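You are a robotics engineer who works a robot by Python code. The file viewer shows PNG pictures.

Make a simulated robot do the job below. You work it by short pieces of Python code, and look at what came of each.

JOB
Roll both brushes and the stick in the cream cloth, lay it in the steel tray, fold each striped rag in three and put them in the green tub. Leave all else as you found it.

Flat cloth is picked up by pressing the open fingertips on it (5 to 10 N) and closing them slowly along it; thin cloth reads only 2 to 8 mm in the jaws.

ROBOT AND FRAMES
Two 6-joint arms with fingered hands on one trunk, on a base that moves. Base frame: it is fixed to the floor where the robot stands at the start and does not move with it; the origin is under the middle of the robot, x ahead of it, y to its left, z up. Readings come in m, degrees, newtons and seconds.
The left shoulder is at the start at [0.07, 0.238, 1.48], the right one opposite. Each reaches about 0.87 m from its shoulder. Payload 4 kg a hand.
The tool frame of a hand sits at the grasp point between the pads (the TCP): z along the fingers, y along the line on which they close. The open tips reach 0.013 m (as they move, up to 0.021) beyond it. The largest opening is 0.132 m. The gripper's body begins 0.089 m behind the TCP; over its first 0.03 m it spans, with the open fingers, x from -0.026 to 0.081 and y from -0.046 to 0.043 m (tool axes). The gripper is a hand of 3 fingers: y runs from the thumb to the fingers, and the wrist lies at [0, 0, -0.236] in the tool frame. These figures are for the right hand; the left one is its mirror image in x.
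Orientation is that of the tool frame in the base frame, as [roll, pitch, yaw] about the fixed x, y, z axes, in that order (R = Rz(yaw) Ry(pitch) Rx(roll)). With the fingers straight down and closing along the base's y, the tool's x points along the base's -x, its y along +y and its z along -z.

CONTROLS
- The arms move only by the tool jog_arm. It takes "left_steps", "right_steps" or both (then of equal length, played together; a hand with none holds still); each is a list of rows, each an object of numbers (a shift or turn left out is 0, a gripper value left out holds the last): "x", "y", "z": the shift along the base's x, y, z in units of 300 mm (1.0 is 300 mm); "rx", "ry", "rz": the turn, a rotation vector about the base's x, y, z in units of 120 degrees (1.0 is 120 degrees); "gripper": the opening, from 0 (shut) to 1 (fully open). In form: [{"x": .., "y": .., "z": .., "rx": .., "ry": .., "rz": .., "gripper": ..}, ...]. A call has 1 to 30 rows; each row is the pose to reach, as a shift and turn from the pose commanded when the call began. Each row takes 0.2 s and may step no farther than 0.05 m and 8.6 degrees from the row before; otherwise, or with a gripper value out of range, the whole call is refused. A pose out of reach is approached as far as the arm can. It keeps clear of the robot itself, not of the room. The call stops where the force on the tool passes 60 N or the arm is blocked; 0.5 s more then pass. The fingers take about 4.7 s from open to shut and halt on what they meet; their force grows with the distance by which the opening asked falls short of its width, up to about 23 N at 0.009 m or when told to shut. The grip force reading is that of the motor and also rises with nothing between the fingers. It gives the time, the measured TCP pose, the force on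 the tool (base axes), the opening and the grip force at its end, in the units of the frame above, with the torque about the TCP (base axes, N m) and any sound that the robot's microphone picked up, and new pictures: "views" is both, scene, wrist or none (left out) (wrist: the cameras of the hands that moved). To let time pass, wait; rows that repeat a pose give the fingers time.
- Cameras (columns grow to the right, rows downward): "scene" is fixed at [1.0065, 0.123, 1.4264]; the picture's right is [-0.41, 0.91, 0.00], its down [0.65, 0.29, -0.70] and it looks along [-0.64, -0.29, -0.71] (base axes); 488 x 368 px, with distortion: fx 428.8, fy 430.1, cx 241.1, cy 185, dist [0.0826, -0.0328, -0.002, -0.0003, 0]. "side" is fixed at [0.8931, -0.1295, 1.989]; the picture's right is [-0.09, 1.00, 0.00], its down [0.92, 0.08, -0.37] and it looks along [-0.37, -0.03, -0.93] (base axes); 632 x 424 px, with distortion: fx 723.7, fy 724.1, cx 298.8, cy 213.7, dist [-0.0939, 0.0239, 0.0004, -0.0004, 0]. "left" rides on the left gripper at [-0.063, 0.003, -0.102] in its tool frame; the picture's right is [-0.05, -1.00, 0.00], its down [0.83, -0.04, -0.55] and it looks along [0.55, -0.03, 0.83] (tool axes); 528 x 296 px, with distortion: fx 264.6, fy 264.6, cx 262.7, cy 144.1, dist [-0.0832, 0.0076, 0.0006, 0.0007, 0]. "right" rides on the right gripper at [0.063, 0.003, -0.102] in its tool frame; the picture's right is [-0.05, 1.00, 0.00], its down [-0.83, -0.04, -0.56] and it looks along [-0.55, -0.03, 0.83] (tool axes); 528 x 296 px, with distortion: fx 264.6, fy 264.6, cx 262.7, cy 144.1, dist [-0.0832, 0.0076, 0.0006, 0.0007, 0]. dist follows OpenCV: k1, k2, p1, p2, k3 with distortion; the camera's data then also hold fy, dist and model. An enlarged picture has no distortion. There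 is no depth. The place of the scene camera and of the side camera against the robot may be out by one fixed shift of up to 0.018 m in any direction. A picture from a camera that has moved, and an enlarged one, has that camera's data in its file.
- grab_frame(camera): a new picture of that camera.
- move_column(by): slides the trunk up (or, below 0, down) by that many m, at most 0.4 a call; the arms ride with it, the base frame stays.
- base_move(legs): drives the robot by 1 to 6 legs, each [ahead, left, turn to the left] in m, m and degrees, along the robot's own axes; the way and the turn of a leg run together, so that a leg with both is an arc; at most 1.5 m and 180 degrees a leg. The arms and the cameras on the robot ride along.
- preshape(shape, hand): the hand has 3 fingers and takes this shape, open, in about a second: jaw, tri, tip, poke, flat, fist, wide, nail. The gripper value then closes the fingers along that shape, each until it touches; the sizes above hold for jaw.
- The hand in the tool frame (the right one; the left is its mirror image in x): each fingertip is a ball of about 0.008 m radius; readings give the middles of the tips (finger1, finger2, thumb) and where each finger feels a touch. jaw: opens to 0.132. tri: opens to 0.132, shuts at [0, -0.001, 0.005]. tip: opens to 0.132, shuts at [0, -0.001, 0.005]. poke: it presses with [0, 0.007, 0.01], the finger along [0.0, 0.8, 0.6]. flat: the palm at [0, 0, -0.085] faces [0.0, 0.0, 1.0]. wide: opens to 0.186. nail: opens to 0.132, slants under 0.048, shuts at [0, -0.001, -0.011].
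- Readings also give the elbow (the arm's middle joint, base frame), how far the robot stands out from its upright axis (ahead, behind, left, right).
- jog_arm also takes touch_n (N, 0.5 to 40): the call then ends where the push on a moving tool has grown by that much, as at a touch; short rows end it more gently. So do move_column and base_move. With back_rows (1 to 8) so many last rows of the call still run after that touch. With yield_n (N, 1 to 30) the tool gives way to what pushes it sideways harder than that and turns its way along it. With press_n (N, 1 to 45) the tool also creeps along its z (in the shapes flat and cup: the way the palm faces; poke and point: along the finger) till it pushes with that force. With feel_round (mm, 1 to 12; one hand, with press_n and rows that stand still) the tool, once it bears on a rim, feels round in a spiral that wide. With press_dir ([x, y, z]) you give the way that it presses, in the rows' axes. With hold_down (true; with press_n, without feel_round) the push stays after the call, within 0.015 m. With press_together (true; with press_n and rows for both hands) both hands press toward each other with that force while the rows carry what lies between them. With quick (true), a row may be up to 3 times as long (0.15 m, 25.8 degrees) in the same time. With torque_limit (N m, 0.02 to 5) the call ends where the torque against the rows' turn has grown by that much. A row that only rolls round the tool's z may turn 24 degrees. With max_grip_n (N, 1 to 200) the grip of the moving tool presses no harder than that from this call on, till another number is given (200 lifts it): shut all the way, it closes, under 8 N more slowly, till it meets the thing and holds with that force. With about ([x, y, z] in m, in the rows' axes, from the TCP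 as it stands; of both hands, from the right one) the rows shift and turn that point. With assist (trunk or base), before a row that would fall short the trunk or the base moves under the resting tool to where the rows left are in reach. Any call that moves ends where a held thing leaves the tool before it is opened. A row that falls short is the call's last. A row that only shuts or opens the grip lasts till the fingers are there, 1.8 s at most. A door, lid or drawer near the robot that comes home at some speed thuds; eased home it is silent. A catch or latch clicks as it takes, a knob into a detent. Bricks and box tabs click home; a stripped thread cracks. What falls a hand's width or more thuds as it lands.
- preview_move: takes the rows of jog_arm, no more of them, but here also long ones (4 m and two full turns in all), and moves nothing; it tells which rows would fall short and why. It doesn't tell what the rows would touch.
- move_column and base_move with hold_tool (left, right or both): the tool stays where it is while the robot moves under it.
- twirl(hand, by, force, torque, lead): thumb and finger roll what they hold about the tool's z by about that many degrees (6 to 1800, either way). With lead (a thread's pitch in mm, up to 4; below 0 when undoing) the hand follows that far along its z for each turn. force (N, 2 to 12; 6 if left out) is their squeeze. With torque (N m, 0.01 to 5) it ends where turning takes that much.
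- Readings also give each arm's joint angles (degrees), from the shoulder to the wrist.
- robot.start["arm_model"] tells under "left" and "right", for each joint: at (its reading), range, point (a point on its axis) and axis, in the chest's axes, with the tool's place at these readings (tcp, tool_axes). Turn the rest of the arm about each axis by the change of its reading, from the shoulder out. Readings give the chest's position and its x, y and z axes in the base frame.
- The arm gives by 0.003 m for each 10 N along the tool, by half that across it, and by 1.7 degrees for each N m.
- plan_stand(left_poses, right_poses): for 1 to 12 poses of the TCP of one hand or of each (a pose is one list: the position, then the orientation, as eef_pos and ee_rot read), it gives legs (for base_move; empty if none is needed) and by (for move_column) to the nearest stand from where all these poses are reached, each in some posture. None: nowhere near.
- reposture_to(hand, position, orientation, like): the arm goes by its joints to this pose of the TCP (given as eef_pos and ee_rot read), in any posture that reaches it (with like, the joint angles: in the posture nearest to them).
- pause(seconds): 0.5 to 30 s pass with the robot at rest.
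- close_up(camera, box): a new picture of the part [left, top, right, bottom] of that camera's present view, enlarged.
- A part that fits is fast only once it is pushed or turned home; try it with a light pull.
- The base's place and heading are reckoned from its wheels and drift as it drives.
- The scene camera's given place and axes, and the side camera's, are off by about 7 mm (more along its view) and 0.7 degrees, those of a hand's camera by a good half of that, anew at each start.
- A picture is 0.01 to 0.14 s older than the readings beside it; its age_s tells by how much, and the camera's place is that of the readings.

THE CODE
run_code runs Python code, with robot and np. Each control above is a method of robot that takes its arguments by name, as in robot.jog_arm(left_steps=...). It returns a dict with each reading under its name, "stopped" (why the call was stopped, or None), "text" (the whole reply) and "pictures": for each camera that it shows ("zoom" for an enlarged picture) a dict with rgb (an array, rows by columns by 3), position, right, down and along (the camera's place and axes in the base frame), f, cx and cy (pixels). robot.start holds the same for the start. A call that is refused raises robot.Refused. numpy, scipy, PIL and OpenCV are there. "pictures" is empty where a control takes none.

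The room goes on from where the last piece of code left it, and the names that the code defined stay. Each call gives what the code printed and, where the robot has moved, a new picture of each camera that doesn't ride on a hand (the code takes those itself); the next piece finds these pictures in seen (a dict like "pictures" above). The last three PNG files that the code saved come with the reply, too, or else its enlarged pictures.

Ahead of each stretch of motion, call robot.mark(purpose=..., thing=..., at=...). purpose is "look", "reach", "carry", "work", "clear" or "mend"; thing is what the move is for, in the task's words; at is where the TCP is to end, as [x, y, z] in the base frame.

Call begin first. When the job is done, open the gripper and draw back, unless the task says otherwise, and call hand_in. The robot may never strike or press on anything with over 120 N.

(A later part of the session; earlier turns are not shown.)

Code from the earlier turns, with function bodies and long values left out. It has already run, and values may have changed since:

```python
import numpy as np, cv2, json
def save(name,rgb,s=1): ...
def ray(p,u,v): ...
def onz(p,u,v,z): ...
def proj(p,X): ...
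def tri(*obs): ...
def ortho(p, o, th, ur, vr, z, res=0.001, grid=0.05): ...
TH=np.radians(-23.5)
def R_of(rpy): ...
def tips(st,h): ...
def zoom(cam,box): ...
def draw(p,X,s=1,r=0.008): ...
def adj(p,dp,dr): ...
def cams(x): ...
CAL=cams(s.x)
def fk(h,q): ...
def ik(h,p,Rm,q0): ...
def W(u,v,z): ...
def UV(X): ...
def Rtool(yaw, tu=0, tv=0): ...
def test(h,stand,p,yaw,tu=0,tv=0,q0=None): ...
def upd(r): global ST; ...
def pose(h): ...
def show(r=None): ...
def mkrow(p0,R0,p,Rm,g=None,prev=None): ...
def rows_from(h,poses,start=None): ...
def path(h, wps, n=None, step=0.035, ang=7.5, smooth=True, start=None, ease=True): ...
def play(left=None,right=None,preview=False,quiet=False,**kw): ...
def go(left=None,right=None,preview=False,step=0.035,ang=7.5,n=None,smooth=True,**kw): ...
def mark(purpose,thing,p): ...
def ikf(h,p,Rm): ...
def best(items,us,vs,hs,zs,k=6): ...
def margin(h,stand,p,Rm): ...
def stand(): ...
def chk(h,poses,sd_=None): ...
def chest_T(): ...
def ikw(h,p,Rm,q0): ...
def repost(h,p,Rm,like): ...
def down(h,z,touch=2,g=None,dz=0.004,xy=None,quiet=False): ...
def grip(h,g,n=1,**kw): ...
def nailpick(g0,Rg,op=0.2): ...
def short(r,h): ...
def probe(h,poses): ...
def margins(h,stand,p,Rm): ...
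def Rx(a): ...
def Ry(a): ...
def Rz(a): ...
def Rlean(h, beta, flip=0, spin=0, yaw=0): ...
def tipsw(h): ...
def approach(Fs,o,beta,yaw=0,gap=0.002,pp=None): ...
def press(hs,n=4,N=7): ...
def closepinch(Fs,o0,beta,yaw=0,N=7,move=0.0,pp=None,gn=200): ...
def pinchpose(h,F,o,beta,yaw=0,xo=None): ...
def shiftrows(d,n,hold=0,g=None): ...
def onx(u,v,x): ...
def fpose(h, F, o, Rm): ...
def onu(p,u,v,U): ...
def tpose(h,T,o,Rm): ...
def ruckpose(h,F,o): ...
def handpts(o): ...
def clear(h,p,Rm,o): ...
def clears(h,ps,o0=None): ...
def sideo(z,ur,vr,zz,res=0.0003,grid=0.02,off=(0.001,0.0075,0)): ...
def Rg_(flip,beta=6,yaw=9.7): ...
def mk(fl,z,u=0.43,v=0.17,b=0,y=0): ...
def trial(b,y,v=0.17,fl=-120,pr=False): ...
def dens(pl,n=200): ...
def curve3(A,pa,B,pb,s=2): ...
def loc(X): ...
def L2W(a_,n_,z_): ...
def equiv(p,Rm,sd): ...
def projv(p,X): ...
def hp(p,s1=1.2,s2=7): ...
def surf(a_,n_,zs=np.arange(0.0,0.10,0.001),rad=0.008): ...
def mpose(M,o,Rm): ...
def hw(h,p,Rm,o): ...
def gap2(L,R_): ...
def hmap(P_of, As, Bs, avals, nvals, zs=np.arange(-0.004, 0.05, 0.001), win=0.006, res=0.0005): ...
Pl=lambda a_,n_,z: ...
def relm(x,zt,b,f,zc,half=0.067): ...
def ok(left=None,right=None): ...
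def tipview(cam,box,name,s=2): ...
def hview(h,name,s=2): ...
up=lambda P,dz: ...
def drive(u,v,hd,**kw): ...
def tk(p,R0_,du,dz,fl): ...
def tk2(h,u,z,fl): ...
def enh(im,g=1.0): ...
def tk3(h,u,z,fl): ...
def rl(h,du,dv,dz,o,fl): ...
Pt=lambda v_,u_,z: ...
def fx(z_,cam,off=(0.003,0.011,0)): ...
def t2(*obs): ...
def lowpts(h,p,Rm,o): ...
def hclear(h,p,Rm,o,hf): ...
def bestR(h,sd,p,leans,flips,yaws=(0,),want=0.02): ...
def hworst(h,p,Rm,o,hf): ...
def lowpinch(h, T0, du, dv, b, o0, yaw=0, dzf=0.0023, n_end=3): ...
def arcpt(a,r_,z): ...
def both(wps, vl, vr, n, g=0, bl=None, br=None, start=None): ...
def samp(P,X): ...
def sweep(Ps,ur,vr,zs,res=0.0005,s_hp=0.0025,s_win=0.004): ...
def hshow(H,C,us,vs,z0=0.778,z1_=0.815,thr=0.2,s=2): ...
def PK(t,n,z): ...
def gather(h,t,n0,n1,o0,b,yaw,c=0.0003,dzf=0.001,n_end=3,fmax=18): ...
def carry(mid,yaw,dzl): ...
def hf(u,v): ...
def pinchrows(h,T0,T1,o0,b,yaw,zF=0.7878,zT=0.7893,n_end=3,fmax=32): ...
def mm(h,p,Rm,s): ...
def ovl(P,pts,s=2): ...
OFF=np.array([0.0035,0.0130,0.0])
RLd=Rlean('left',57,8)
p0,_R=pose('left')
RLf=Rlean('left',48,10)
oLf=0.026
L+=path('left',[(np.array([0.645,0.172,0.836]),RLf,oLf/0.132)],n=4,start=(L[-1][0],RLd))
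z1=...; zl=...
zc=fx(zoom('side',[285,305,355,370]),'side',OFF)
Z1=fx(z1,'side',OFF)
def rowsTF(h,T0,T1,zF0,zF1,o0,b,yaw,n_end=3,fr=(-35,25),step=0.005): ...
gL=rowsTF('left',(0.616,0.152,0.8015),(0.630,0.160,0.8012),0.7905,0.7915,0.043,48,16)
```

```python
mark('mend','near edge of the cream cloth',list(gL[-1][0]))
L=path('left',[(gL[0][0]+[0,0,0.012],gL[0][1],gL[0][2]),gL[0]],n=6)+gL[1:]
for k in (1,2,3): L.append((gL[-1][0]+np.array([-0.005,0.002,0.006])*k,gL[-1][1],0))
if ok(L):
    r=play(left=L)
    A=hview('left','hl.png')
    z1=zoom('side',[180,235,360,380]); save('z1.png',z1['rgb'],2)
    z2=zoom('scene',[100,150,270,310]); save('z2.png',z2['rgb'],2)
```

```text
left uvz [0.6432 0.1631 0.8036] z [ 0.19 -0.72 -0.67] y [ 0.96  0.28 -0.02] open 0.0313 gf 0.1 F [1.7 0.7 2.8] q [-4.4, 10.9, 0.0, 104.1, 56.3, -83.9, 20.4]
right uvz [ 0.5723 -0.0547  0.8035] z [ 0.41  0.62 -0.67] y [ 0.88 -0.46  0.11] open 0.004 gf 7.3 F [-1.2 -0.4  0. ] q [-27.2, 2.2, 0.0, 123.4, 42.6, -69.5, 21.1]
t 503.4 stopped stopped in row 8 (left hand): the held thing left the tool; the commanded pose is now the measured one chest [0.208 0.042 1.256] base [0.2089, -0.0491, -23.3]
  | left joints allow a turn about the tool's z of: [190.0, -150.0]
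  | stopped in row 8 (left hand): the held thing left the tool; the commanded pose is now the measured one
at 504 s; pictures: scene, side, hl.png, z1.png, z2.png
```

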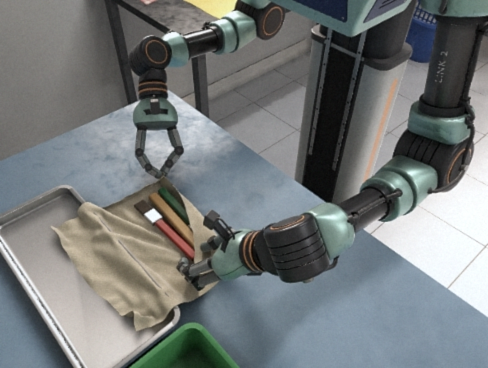

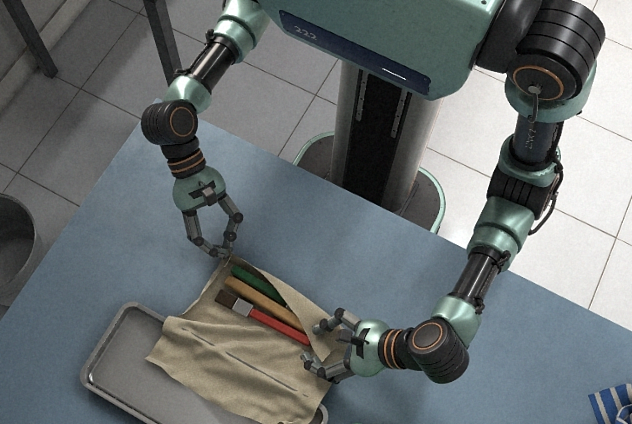

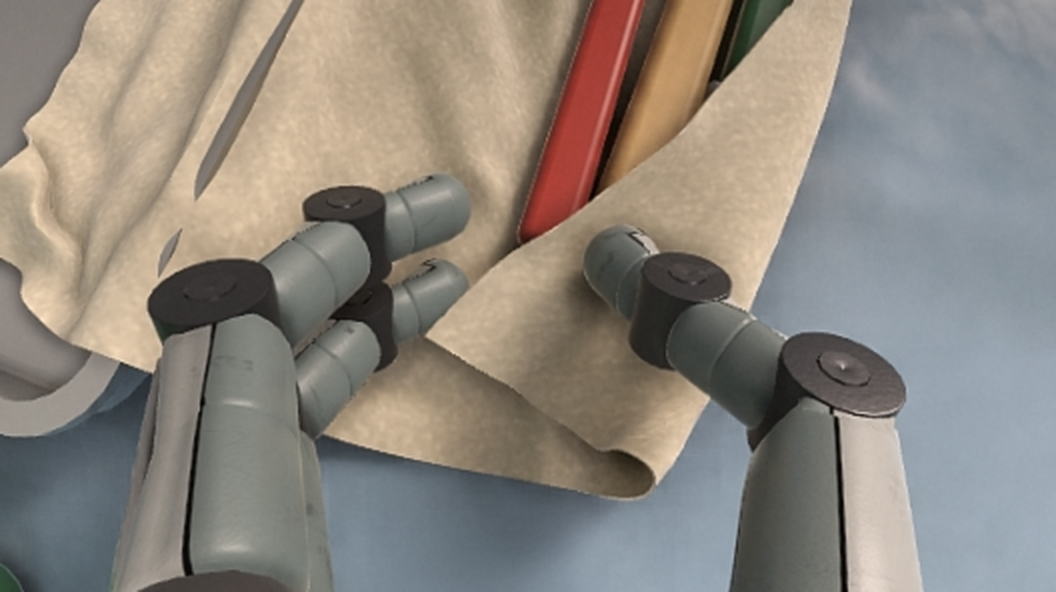

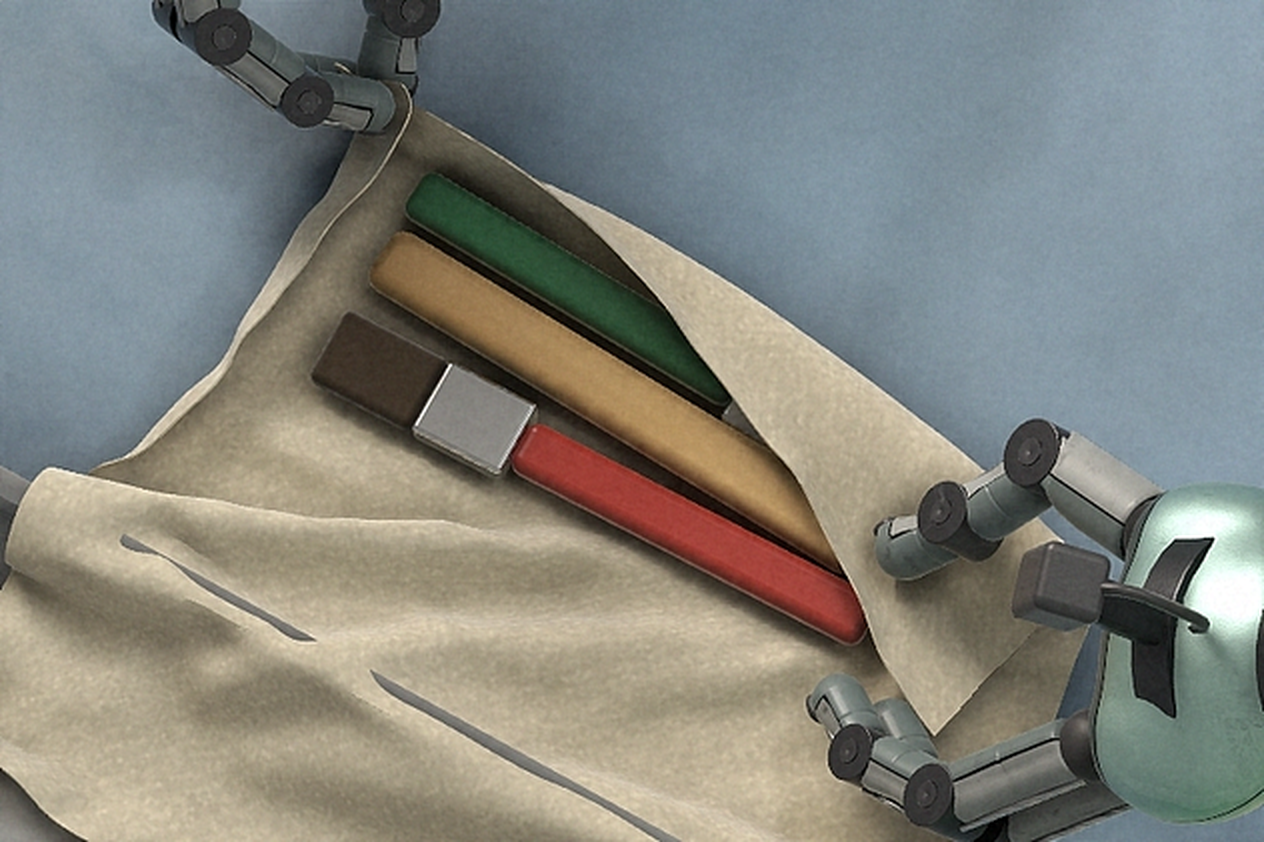

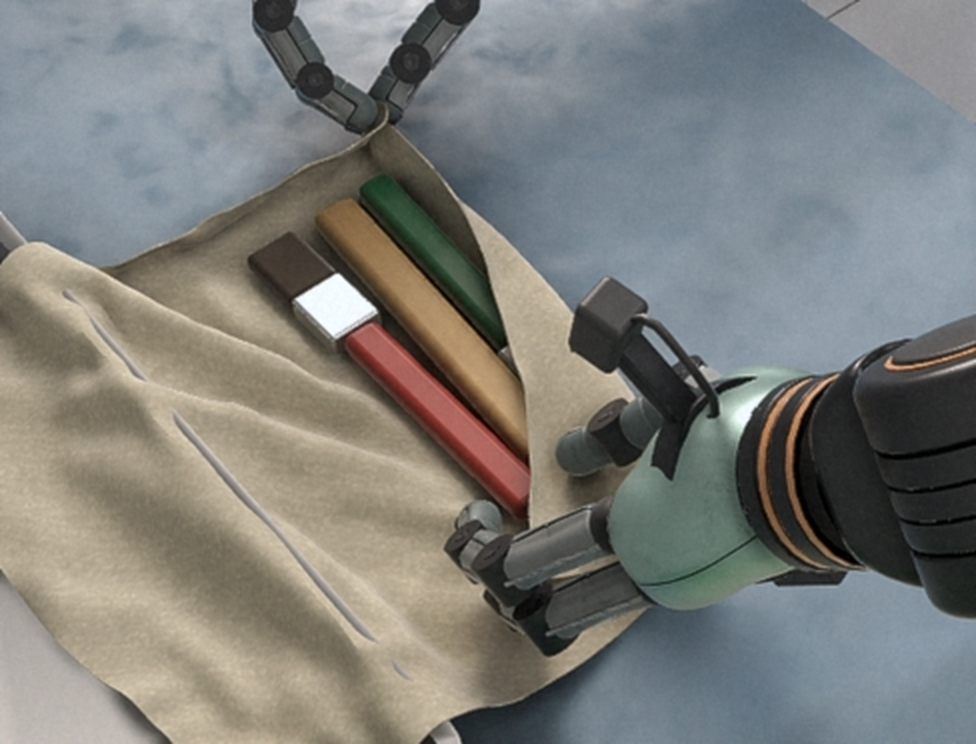

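```python
L=gL[3:]
for k in (1,2,3): L.append((gL[-1][0]+np.array([-0.005,0.002,0.006])*k,gL[-1][1],0))
r=play(left=L)
A=hview('left','hl.png')
z1=zoom('side',[180,235,360,380]); save('z1.png',z1['rgb'],2)
```

```text
left uvz [0.6416 0.1637 0.8038] z [ 0.19 -0.72 -0.67] y [ 0.96  0.28 -0.02] open 0.0242 gf 0.0 F [1.8 0.7 2.8] q [-4.8, 11.3, 0.0, 104.3, 57.1, -83.3, 20.1]
right uvz [ 0.5724 -0.0548  0.8035] z [ 0.41  0.62 -0.67] y [ 0.88 -0.47  0.11] open 0.004 gf 7.5 F [-1.2 -0.3  0.1] q [-27.2, 2.2, 0.0, 123.4, 42.6, -69.5, 21.1]
t 504.4 stopped stopped in row 2 (left hand): the held thing left the tool; the commanded pose is now the measured one chest [0.208 0.042 1.256] base [0.2089, -0.0491, -23.3]
  | left joints allow a turn about the tool's z of: [190.0, -150.0]
  | stopped in row 2 (left hand): the held thing left the tool; the commanded pose is now the measured one
at 505 s; pictures: scene, side, hl.png, z1.png
```

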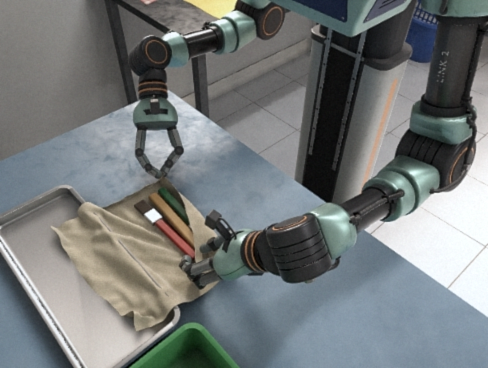

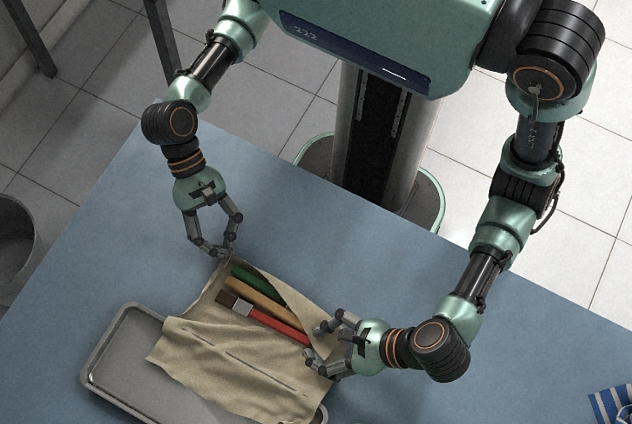

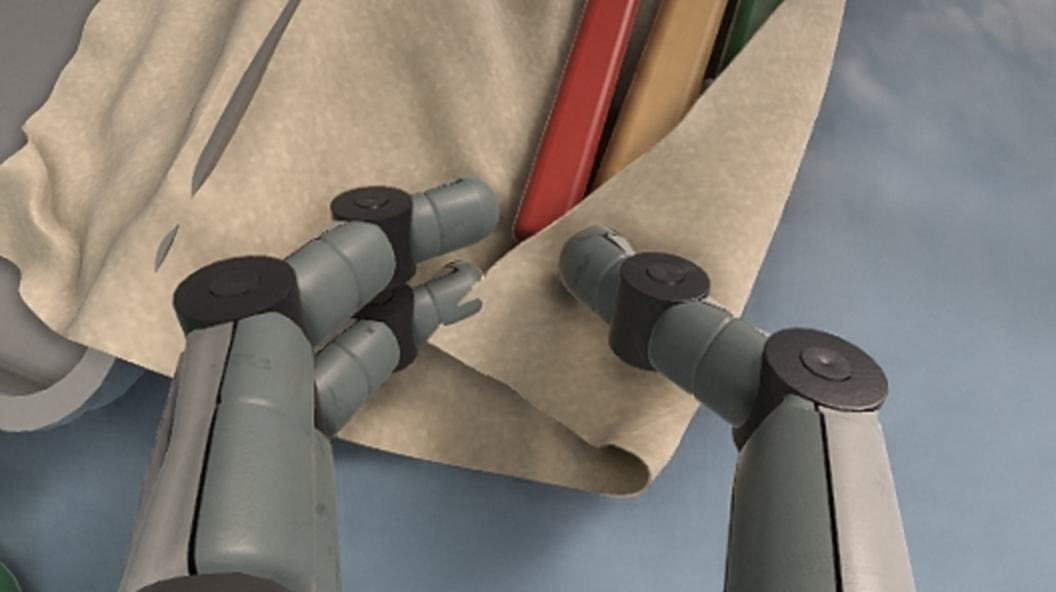

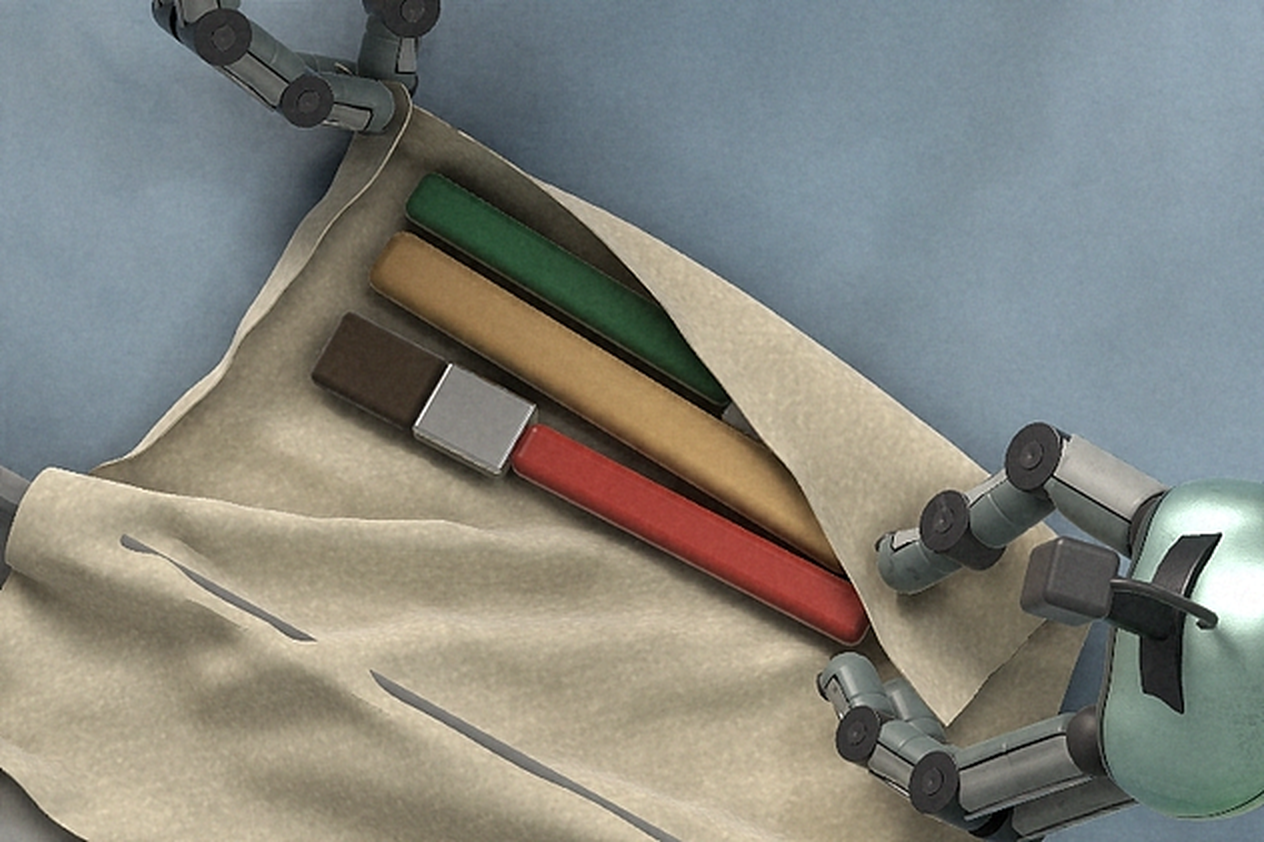

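```python
def finish(h,g,extra=(),tries=4):
    for k in range(tries):
        o=cur_open(h); rest=[x for x in g if x[2]*0.132<o-0.002 or x[2]==0]
        r=play(**{h:rest+list(extra)},quiet=True)
        if not r['stopped']: break
        print('again:',r['stopped'][:70])
    show(r); return r
print([k for k in r.keys() if 'open' in k or 'grip' in k])
def cur_open(h):
    t=tipsw(h); return max(float(np.linalg.norm((t[0]+t[1])/2-t[2]))-0.016,0)
print(cur_open('left'))
ex=[(gL[-1][0]+np.array([-0.005,0.002,0.006])*k,gL[-1][1],0) for k in (1,2,3)]
r=finish('left',gL,ex)
A=hview('left','hl.png')
z1=zoom('side',[180,235,360,380]); save('z1.png',z1['rgb'],2)
```

```text
['left_opening', 'right_opening']
0.018274990882566344
left uvz [0.6235 0.1718 0.8217] z [ 0.2  -0.72 -0.67] y [ 0.96  0.28 -0.01] open 0.0 gf 15.7 F [1.9 0.6 2.6] q [-8.0, 14.5, 0.0, 110.4, 59.1, -83.4, 23.4]
right uvz [ 0.5723 -0.0546  0.8035] z [ 0.41  0.62 -0.67] y [ 0.88 -0.47  0.11] open 0.004 gf 6.5 F [-1.2 -0.1  0.1] q [-27.2, 2.2, 0.0, 123.4, 42.6, -69.5, 21.1]
t 508.3 stopped None chest [0.208 0.042 1.256] base [0.2089, -0.0491, -23.3]
  | left joints allow a turn about the tool's z of: [190.0, -150.0]
at 508 s; pictures: scene, side, hl.png, z1.png
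```

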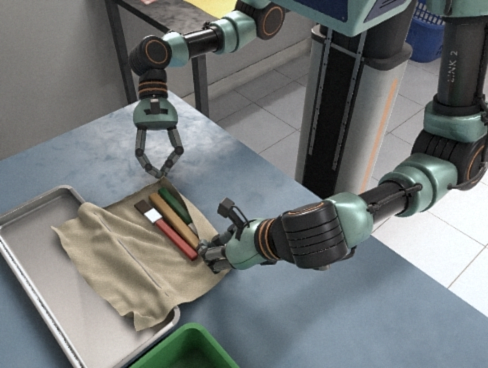

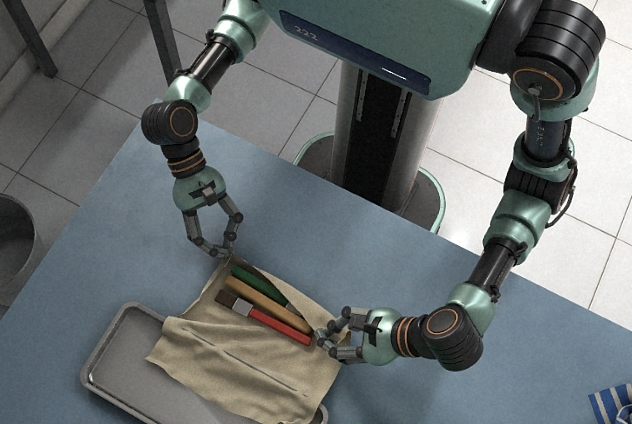

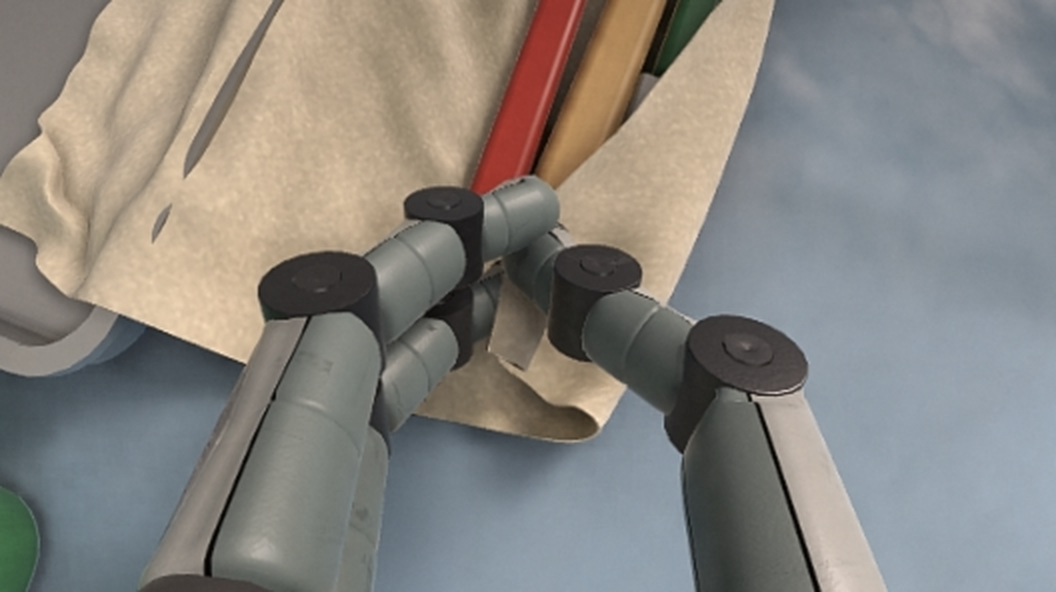

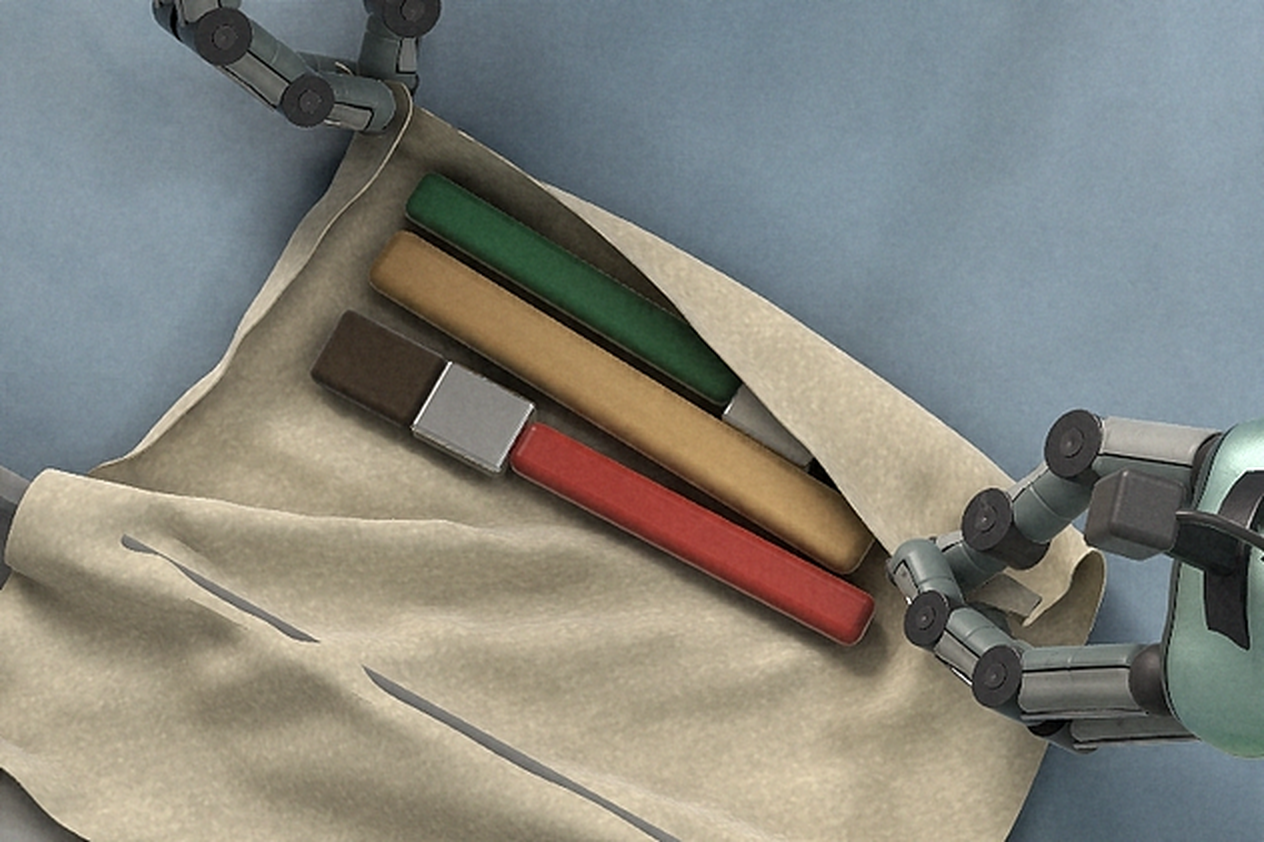

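```python
RL2=Rlean('left',50,-22); RR2=Rlean('right',50,-22)
mark('work','cream cloth',[0.505,0.184,0.808])
L=path('left',[(np.array([0.565,0.180,0.825]),Rz(8)@Rlean('left',49,-12),0),(np.array([0.510,0.184,0.808]),RL2,0)],n=10)
Rr=path('right',[(np.array([0.540,-0.056,0.806]),Rz(-14)@Rlean('right',50,-14),0),(np.array([0.503,-0.056,0.806]),RR2,0)],n=10)
print(chk('left',[(x[0],x[1]) for x in L]),chk('right',[(x[0],x[1]) for x in Rr]),[round(float(np.linalg.norm(a[0]-b[0])),3) for a,b in zip(L,Rr)])
if ok(L,Rr):
    r=play(left=L,right=Rr)
    z2=zoom('scene',[45,130,290,330]); save('z2.png',z2['rgb'],2)
    z1=zoom('side',[140,205,400,400]); save('z1.png',z1['rgb'],2)
```

```text
(0.032, 'ring', 9) (0.034, 'ring', 9) [0.233, 0.234, 0.235, 0.237, 0.238, 0.238, 0.239, 0.239, 0.24, 0.24]
left uvz [0.5099 0.1833 0.8086] z [ 0.24 -0.77 -0.59] y [0.93 0.   0.38] open 0.0 gf 15.5 F [2.2 0.3 3. ] q [-33.0, 27.5, 0.0, 121.2, 73.9, -62.3, -12.1]
right uvz [ 0.5025 -0.0559  0.8066] z [ 0.24  0.77 -0.6 ] y [0.93 0.   0.37] open 0.0019 gf 7.2 F [-0.9 -1.2  0.7] q [-33.2, 14.3, 0.0, 123.5, 62.8, -69.6, -12.5]
t 510.8 stopped None chest [0.208 0.042 1.256] base [0.2089, -0.0491, -23.3]
  | left joints allow a turn about the tool's z of: [160.0, -180.0]
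  | right joints allow a turn about the tool's z of: [180.0, -160.0]
at 511 s; pictures: scene, side, z2.png, z1.png
```

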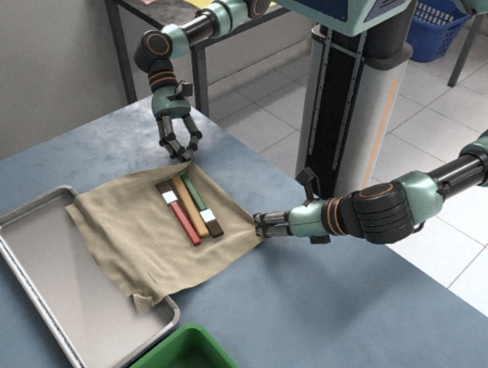

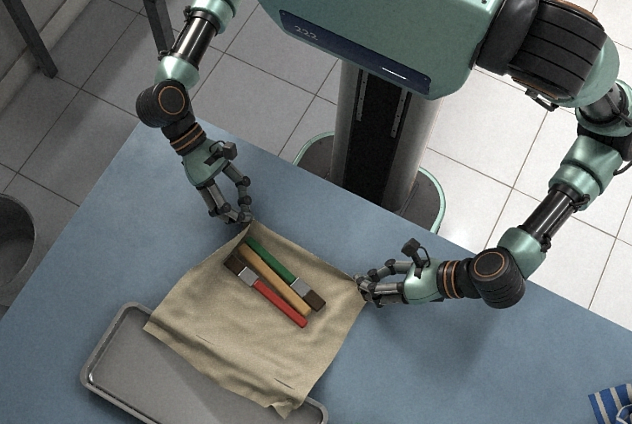

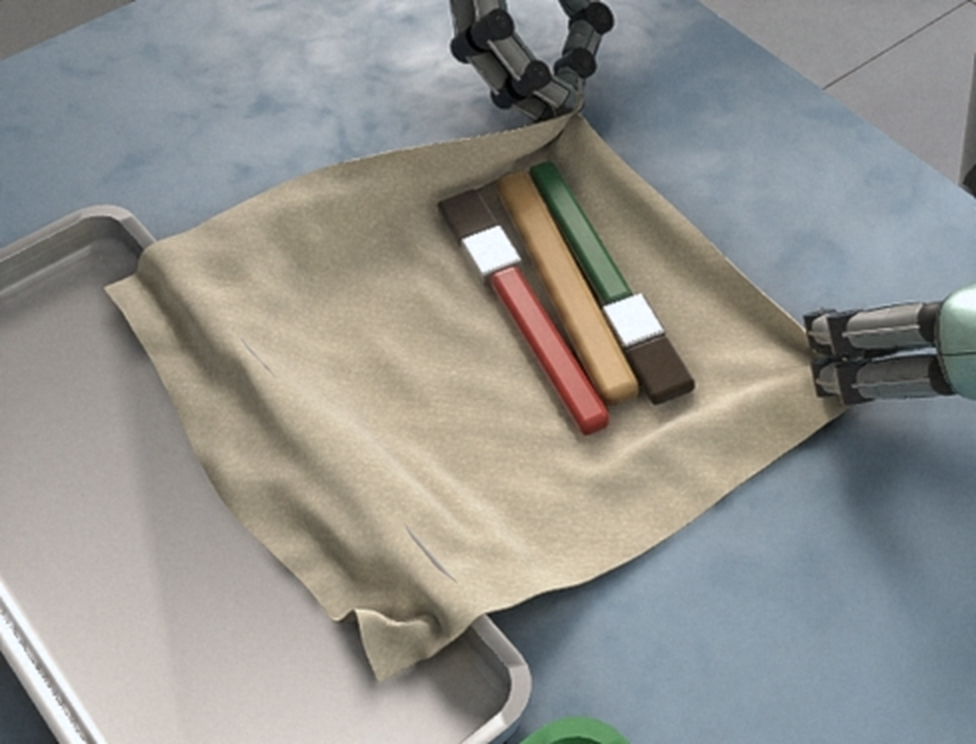

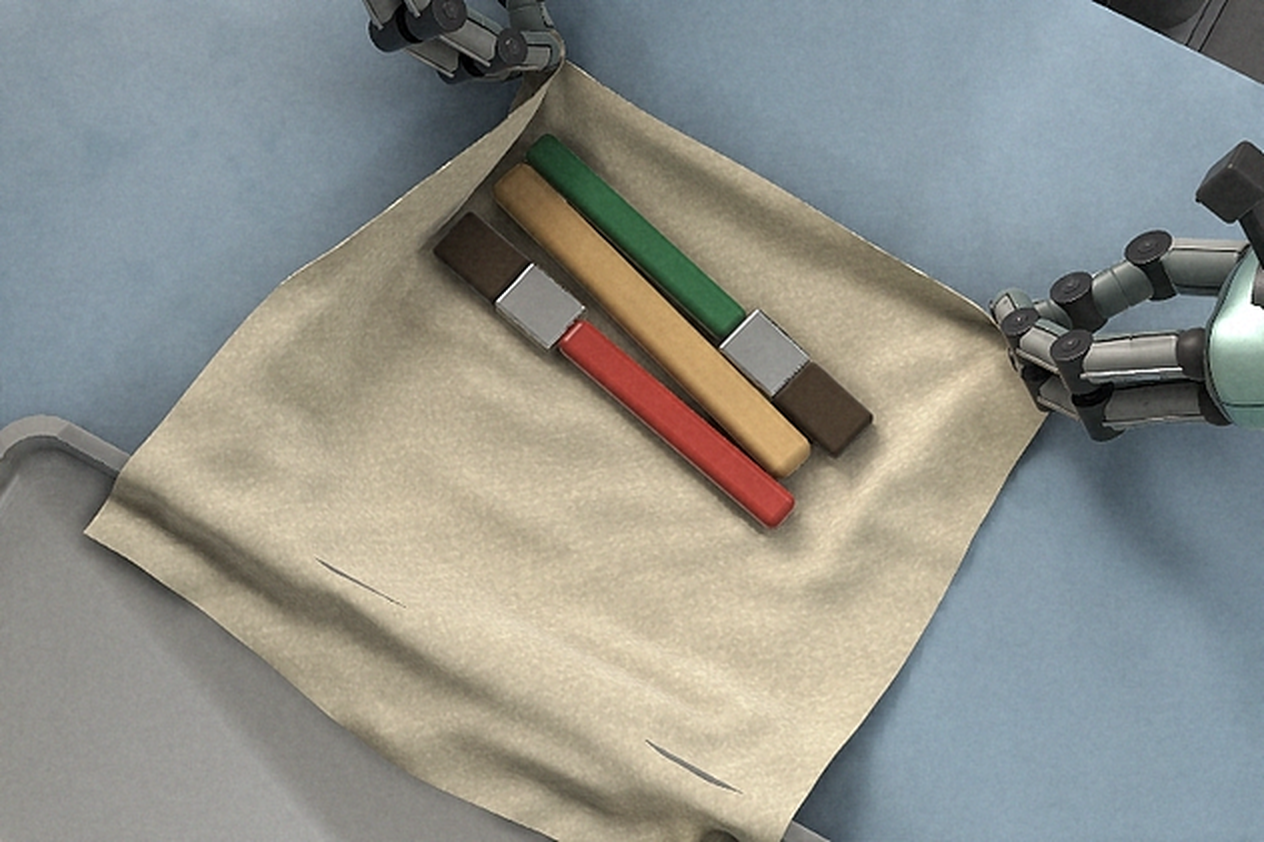

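```python
Z1=fx(z1,'side',OFF); Z2=fx(z2,'scene',OFF)
o=ortho(Z1,[0,0],TH,(0.47,0.80),(-0.12,0.25),0.788,0.0004,0.02); save('o.png',o)
print(t2((Z1,85,535),(Z2,106,288)))
```

```text
(array([ 0.7579, -0.1019,  0.7955]), array([0.0001, 0.0001]))
at 511 s; pictures: o.png
```

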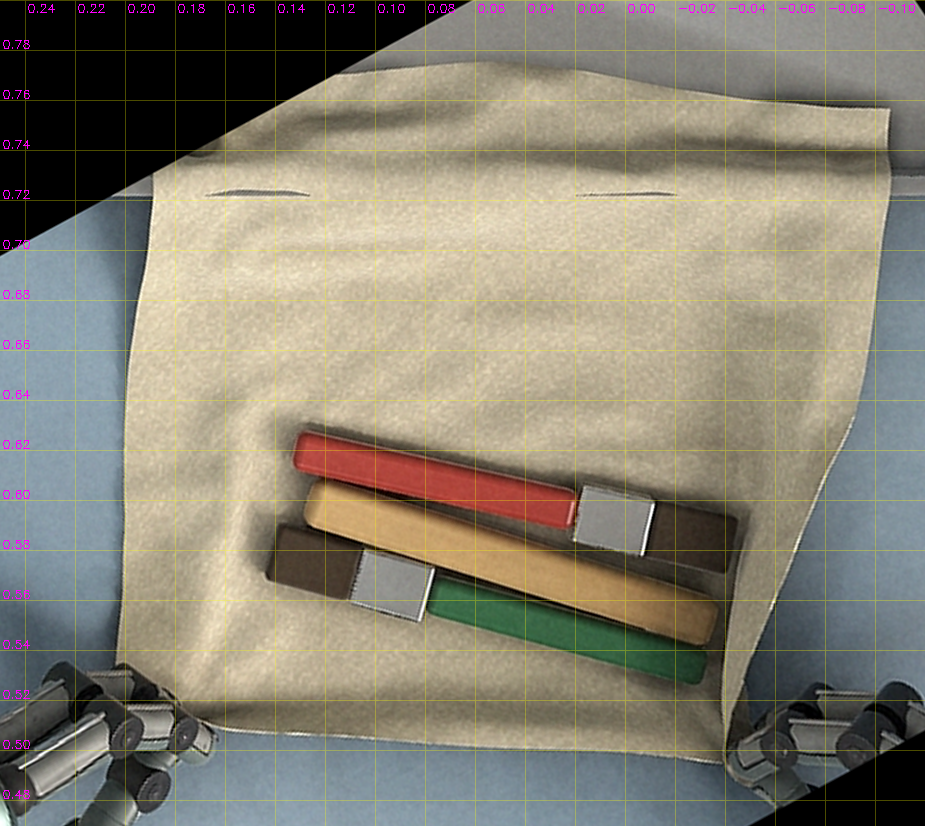

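```python
RL3=Rlean('left',50,-12); RR3=Rlean('right',50,-12)
L=path('left',[(np.array([0.530,0.184,0.830]),RL2,0),(np.array([0.558,0.184,0.851]),Rlean('left',50,-17),0),(np.array([0.590,0.184,0.870]),RL3,0)],n=12)
Rr=path('right',[(np.array([0.518,-0.056,0.826]),RR2,0),(np.array([0.545,-0.056,0.848]),Rlean('right',50,-17),0),(np.array([0.578,-0.056,0.868]),RR3,0)],n=12)
print(chk('left',[(x[0],x[1]) for x in L]),chk('right',[(x[0],x[1]) for x in Rr]))
if ok(L,Rr):
    r=play(left=L,right=Rr)
    z2=zoom('scene',[45,130,290,330]); save('z2.png',z2['rgb'],2)
    z1=zoom('side',[140,205,400,400]); save('z1.png',z1['rgb'],2)
```

```text
(0.029, 'ring', 3) (0.03, 'ring', 3)
left uvz [0.5903 0.1849 0.8697] z [ 0.14 -0.76 -0.63] y [ 0.98 -0.    0.21] open 0.0 gf 16.3 F [1.7 0.2 2.8] q [-11.1, 25.4, 0.0, 118.3, 72.2, -83.0, 9.4]
right uvz [ 0.5785 -0.0561  0.8671] z [ 0.13  0.77 -0.63] y [ 0.98 -0.    0.21] open 0.0019 gf 6.6 F [-1.7 -1.2  0.7] q [-12.8, 13.6, 0.0, 121.8, 61.7, -88.3, 9.6]
t 513.7 stopped None chest [0.208 0.042 1.256] base [0.2089, -0.0491, -23.3]
  | left joints allow a turn about the tool's z of: [180.0, -160.0]
  | right joints allow a turn about the tool's z of: [160.0, -180.0]
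at 514 s; pictures: scene, side, z2.png, z1.png
```

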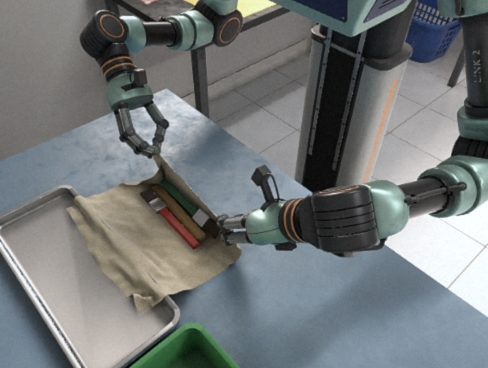

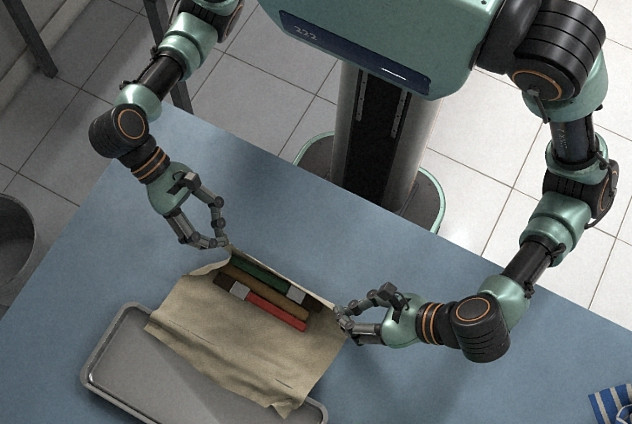

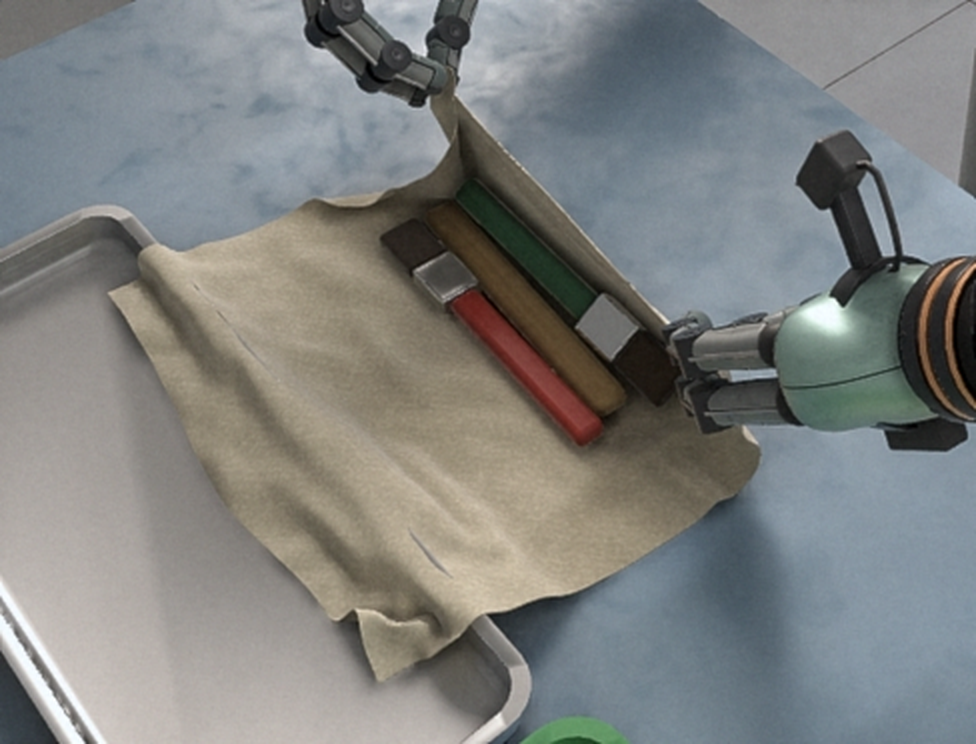

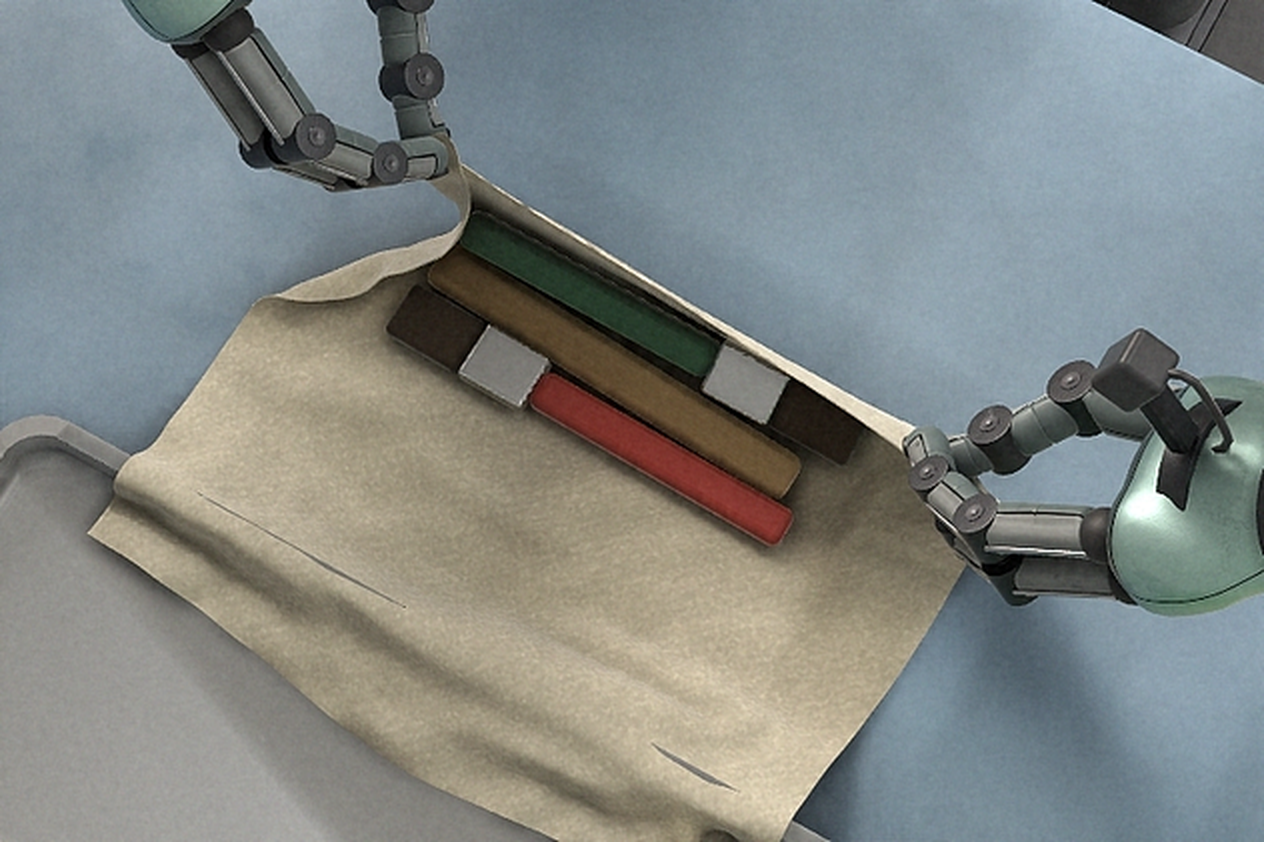

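```python
s=stand()
for p in ([0.585,-0.062,0.862],[0.645,-0.066,0.815]):
    print(p)
    for y in (-50,-70,-90):
        print(' ',y,[(b,f,mm('right',p,Rz(y)@Rlean('right',b,f),s)) for b in (10,25,40) for f in (15,30,45)])
B=hview('right','hr.png')
za=zoom('side',[195,225,275,295]); save('za.png',za['rgb'],2)
zb=zoom('scene',[115,135,185,205]); save('zb.png',zb['rgb'],2)
```

```text
[0.585, -0.062, 0.862]
  -50 [(10, 15, ' -67a'), (10, 30, ' -40w'), (10, 45, ' -26w'), (25, 15, '  -6a'), (25, 30, '  34w'), (25, 45, '  48w'), (40, 15, '  21r'), (40, 30, '  31r'), (40, 45, '  48r')]
  -70 [(10, 15, ' -93a'), (10, 30, '  -2w'), (10, 45, '  37w'), (25, 15, ' -91a'), (25, 30, '  25r'), (25, 45, '  38r'), (40, 15, ' -73a'), (40, 30, '  19r'), (40, 45, '  29r')]
  -90 [(10, 15, '-147a'), (10, 30, '  21a'), (10, 45, '  35r'), (25, 15, '-239a'), (25, 30, ' -25a'), (25, 45, '  23r'), (40, 15, '-315a'), (40, 30, ' -95a'), (40, 45, '  20r')]
[0.645, -0.066, 0.815]
  -50 [(10, 15, ' -16a'), (10, 30, '  -1w'), (10, 45, '   1w'), (25, 15, '  28a'), (25, 30, '  59w'), (25, 45, '  58w'), (40, 15, '  53r'), (40, 30, '  74r'), (40, 45, ' 104r')]
  -70 [(10, 15, ' -29a'), (10, 30, '  34w'), (10, 45, '  53w'), (25, 15, ' -21a'), (25, 30, '  62r'), (25, 45, '  85r'), (40, 15, ' -11a'), (40, 30, '  51r'), (40, 45, '  68r')]
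  -90 [(10, 15, ' -59a'), (10, 30, '  45a'), (10, 45, '  79r'), (25, 15, '-101a'), (25, 30, '  19a'), (25, 45, '  57r'), (40, 15, '-138a'), (40, 30, ' -25a'), (40, 45, '  49r')]
at 514 s; pictures: hr.png, za.png, zb.png
```

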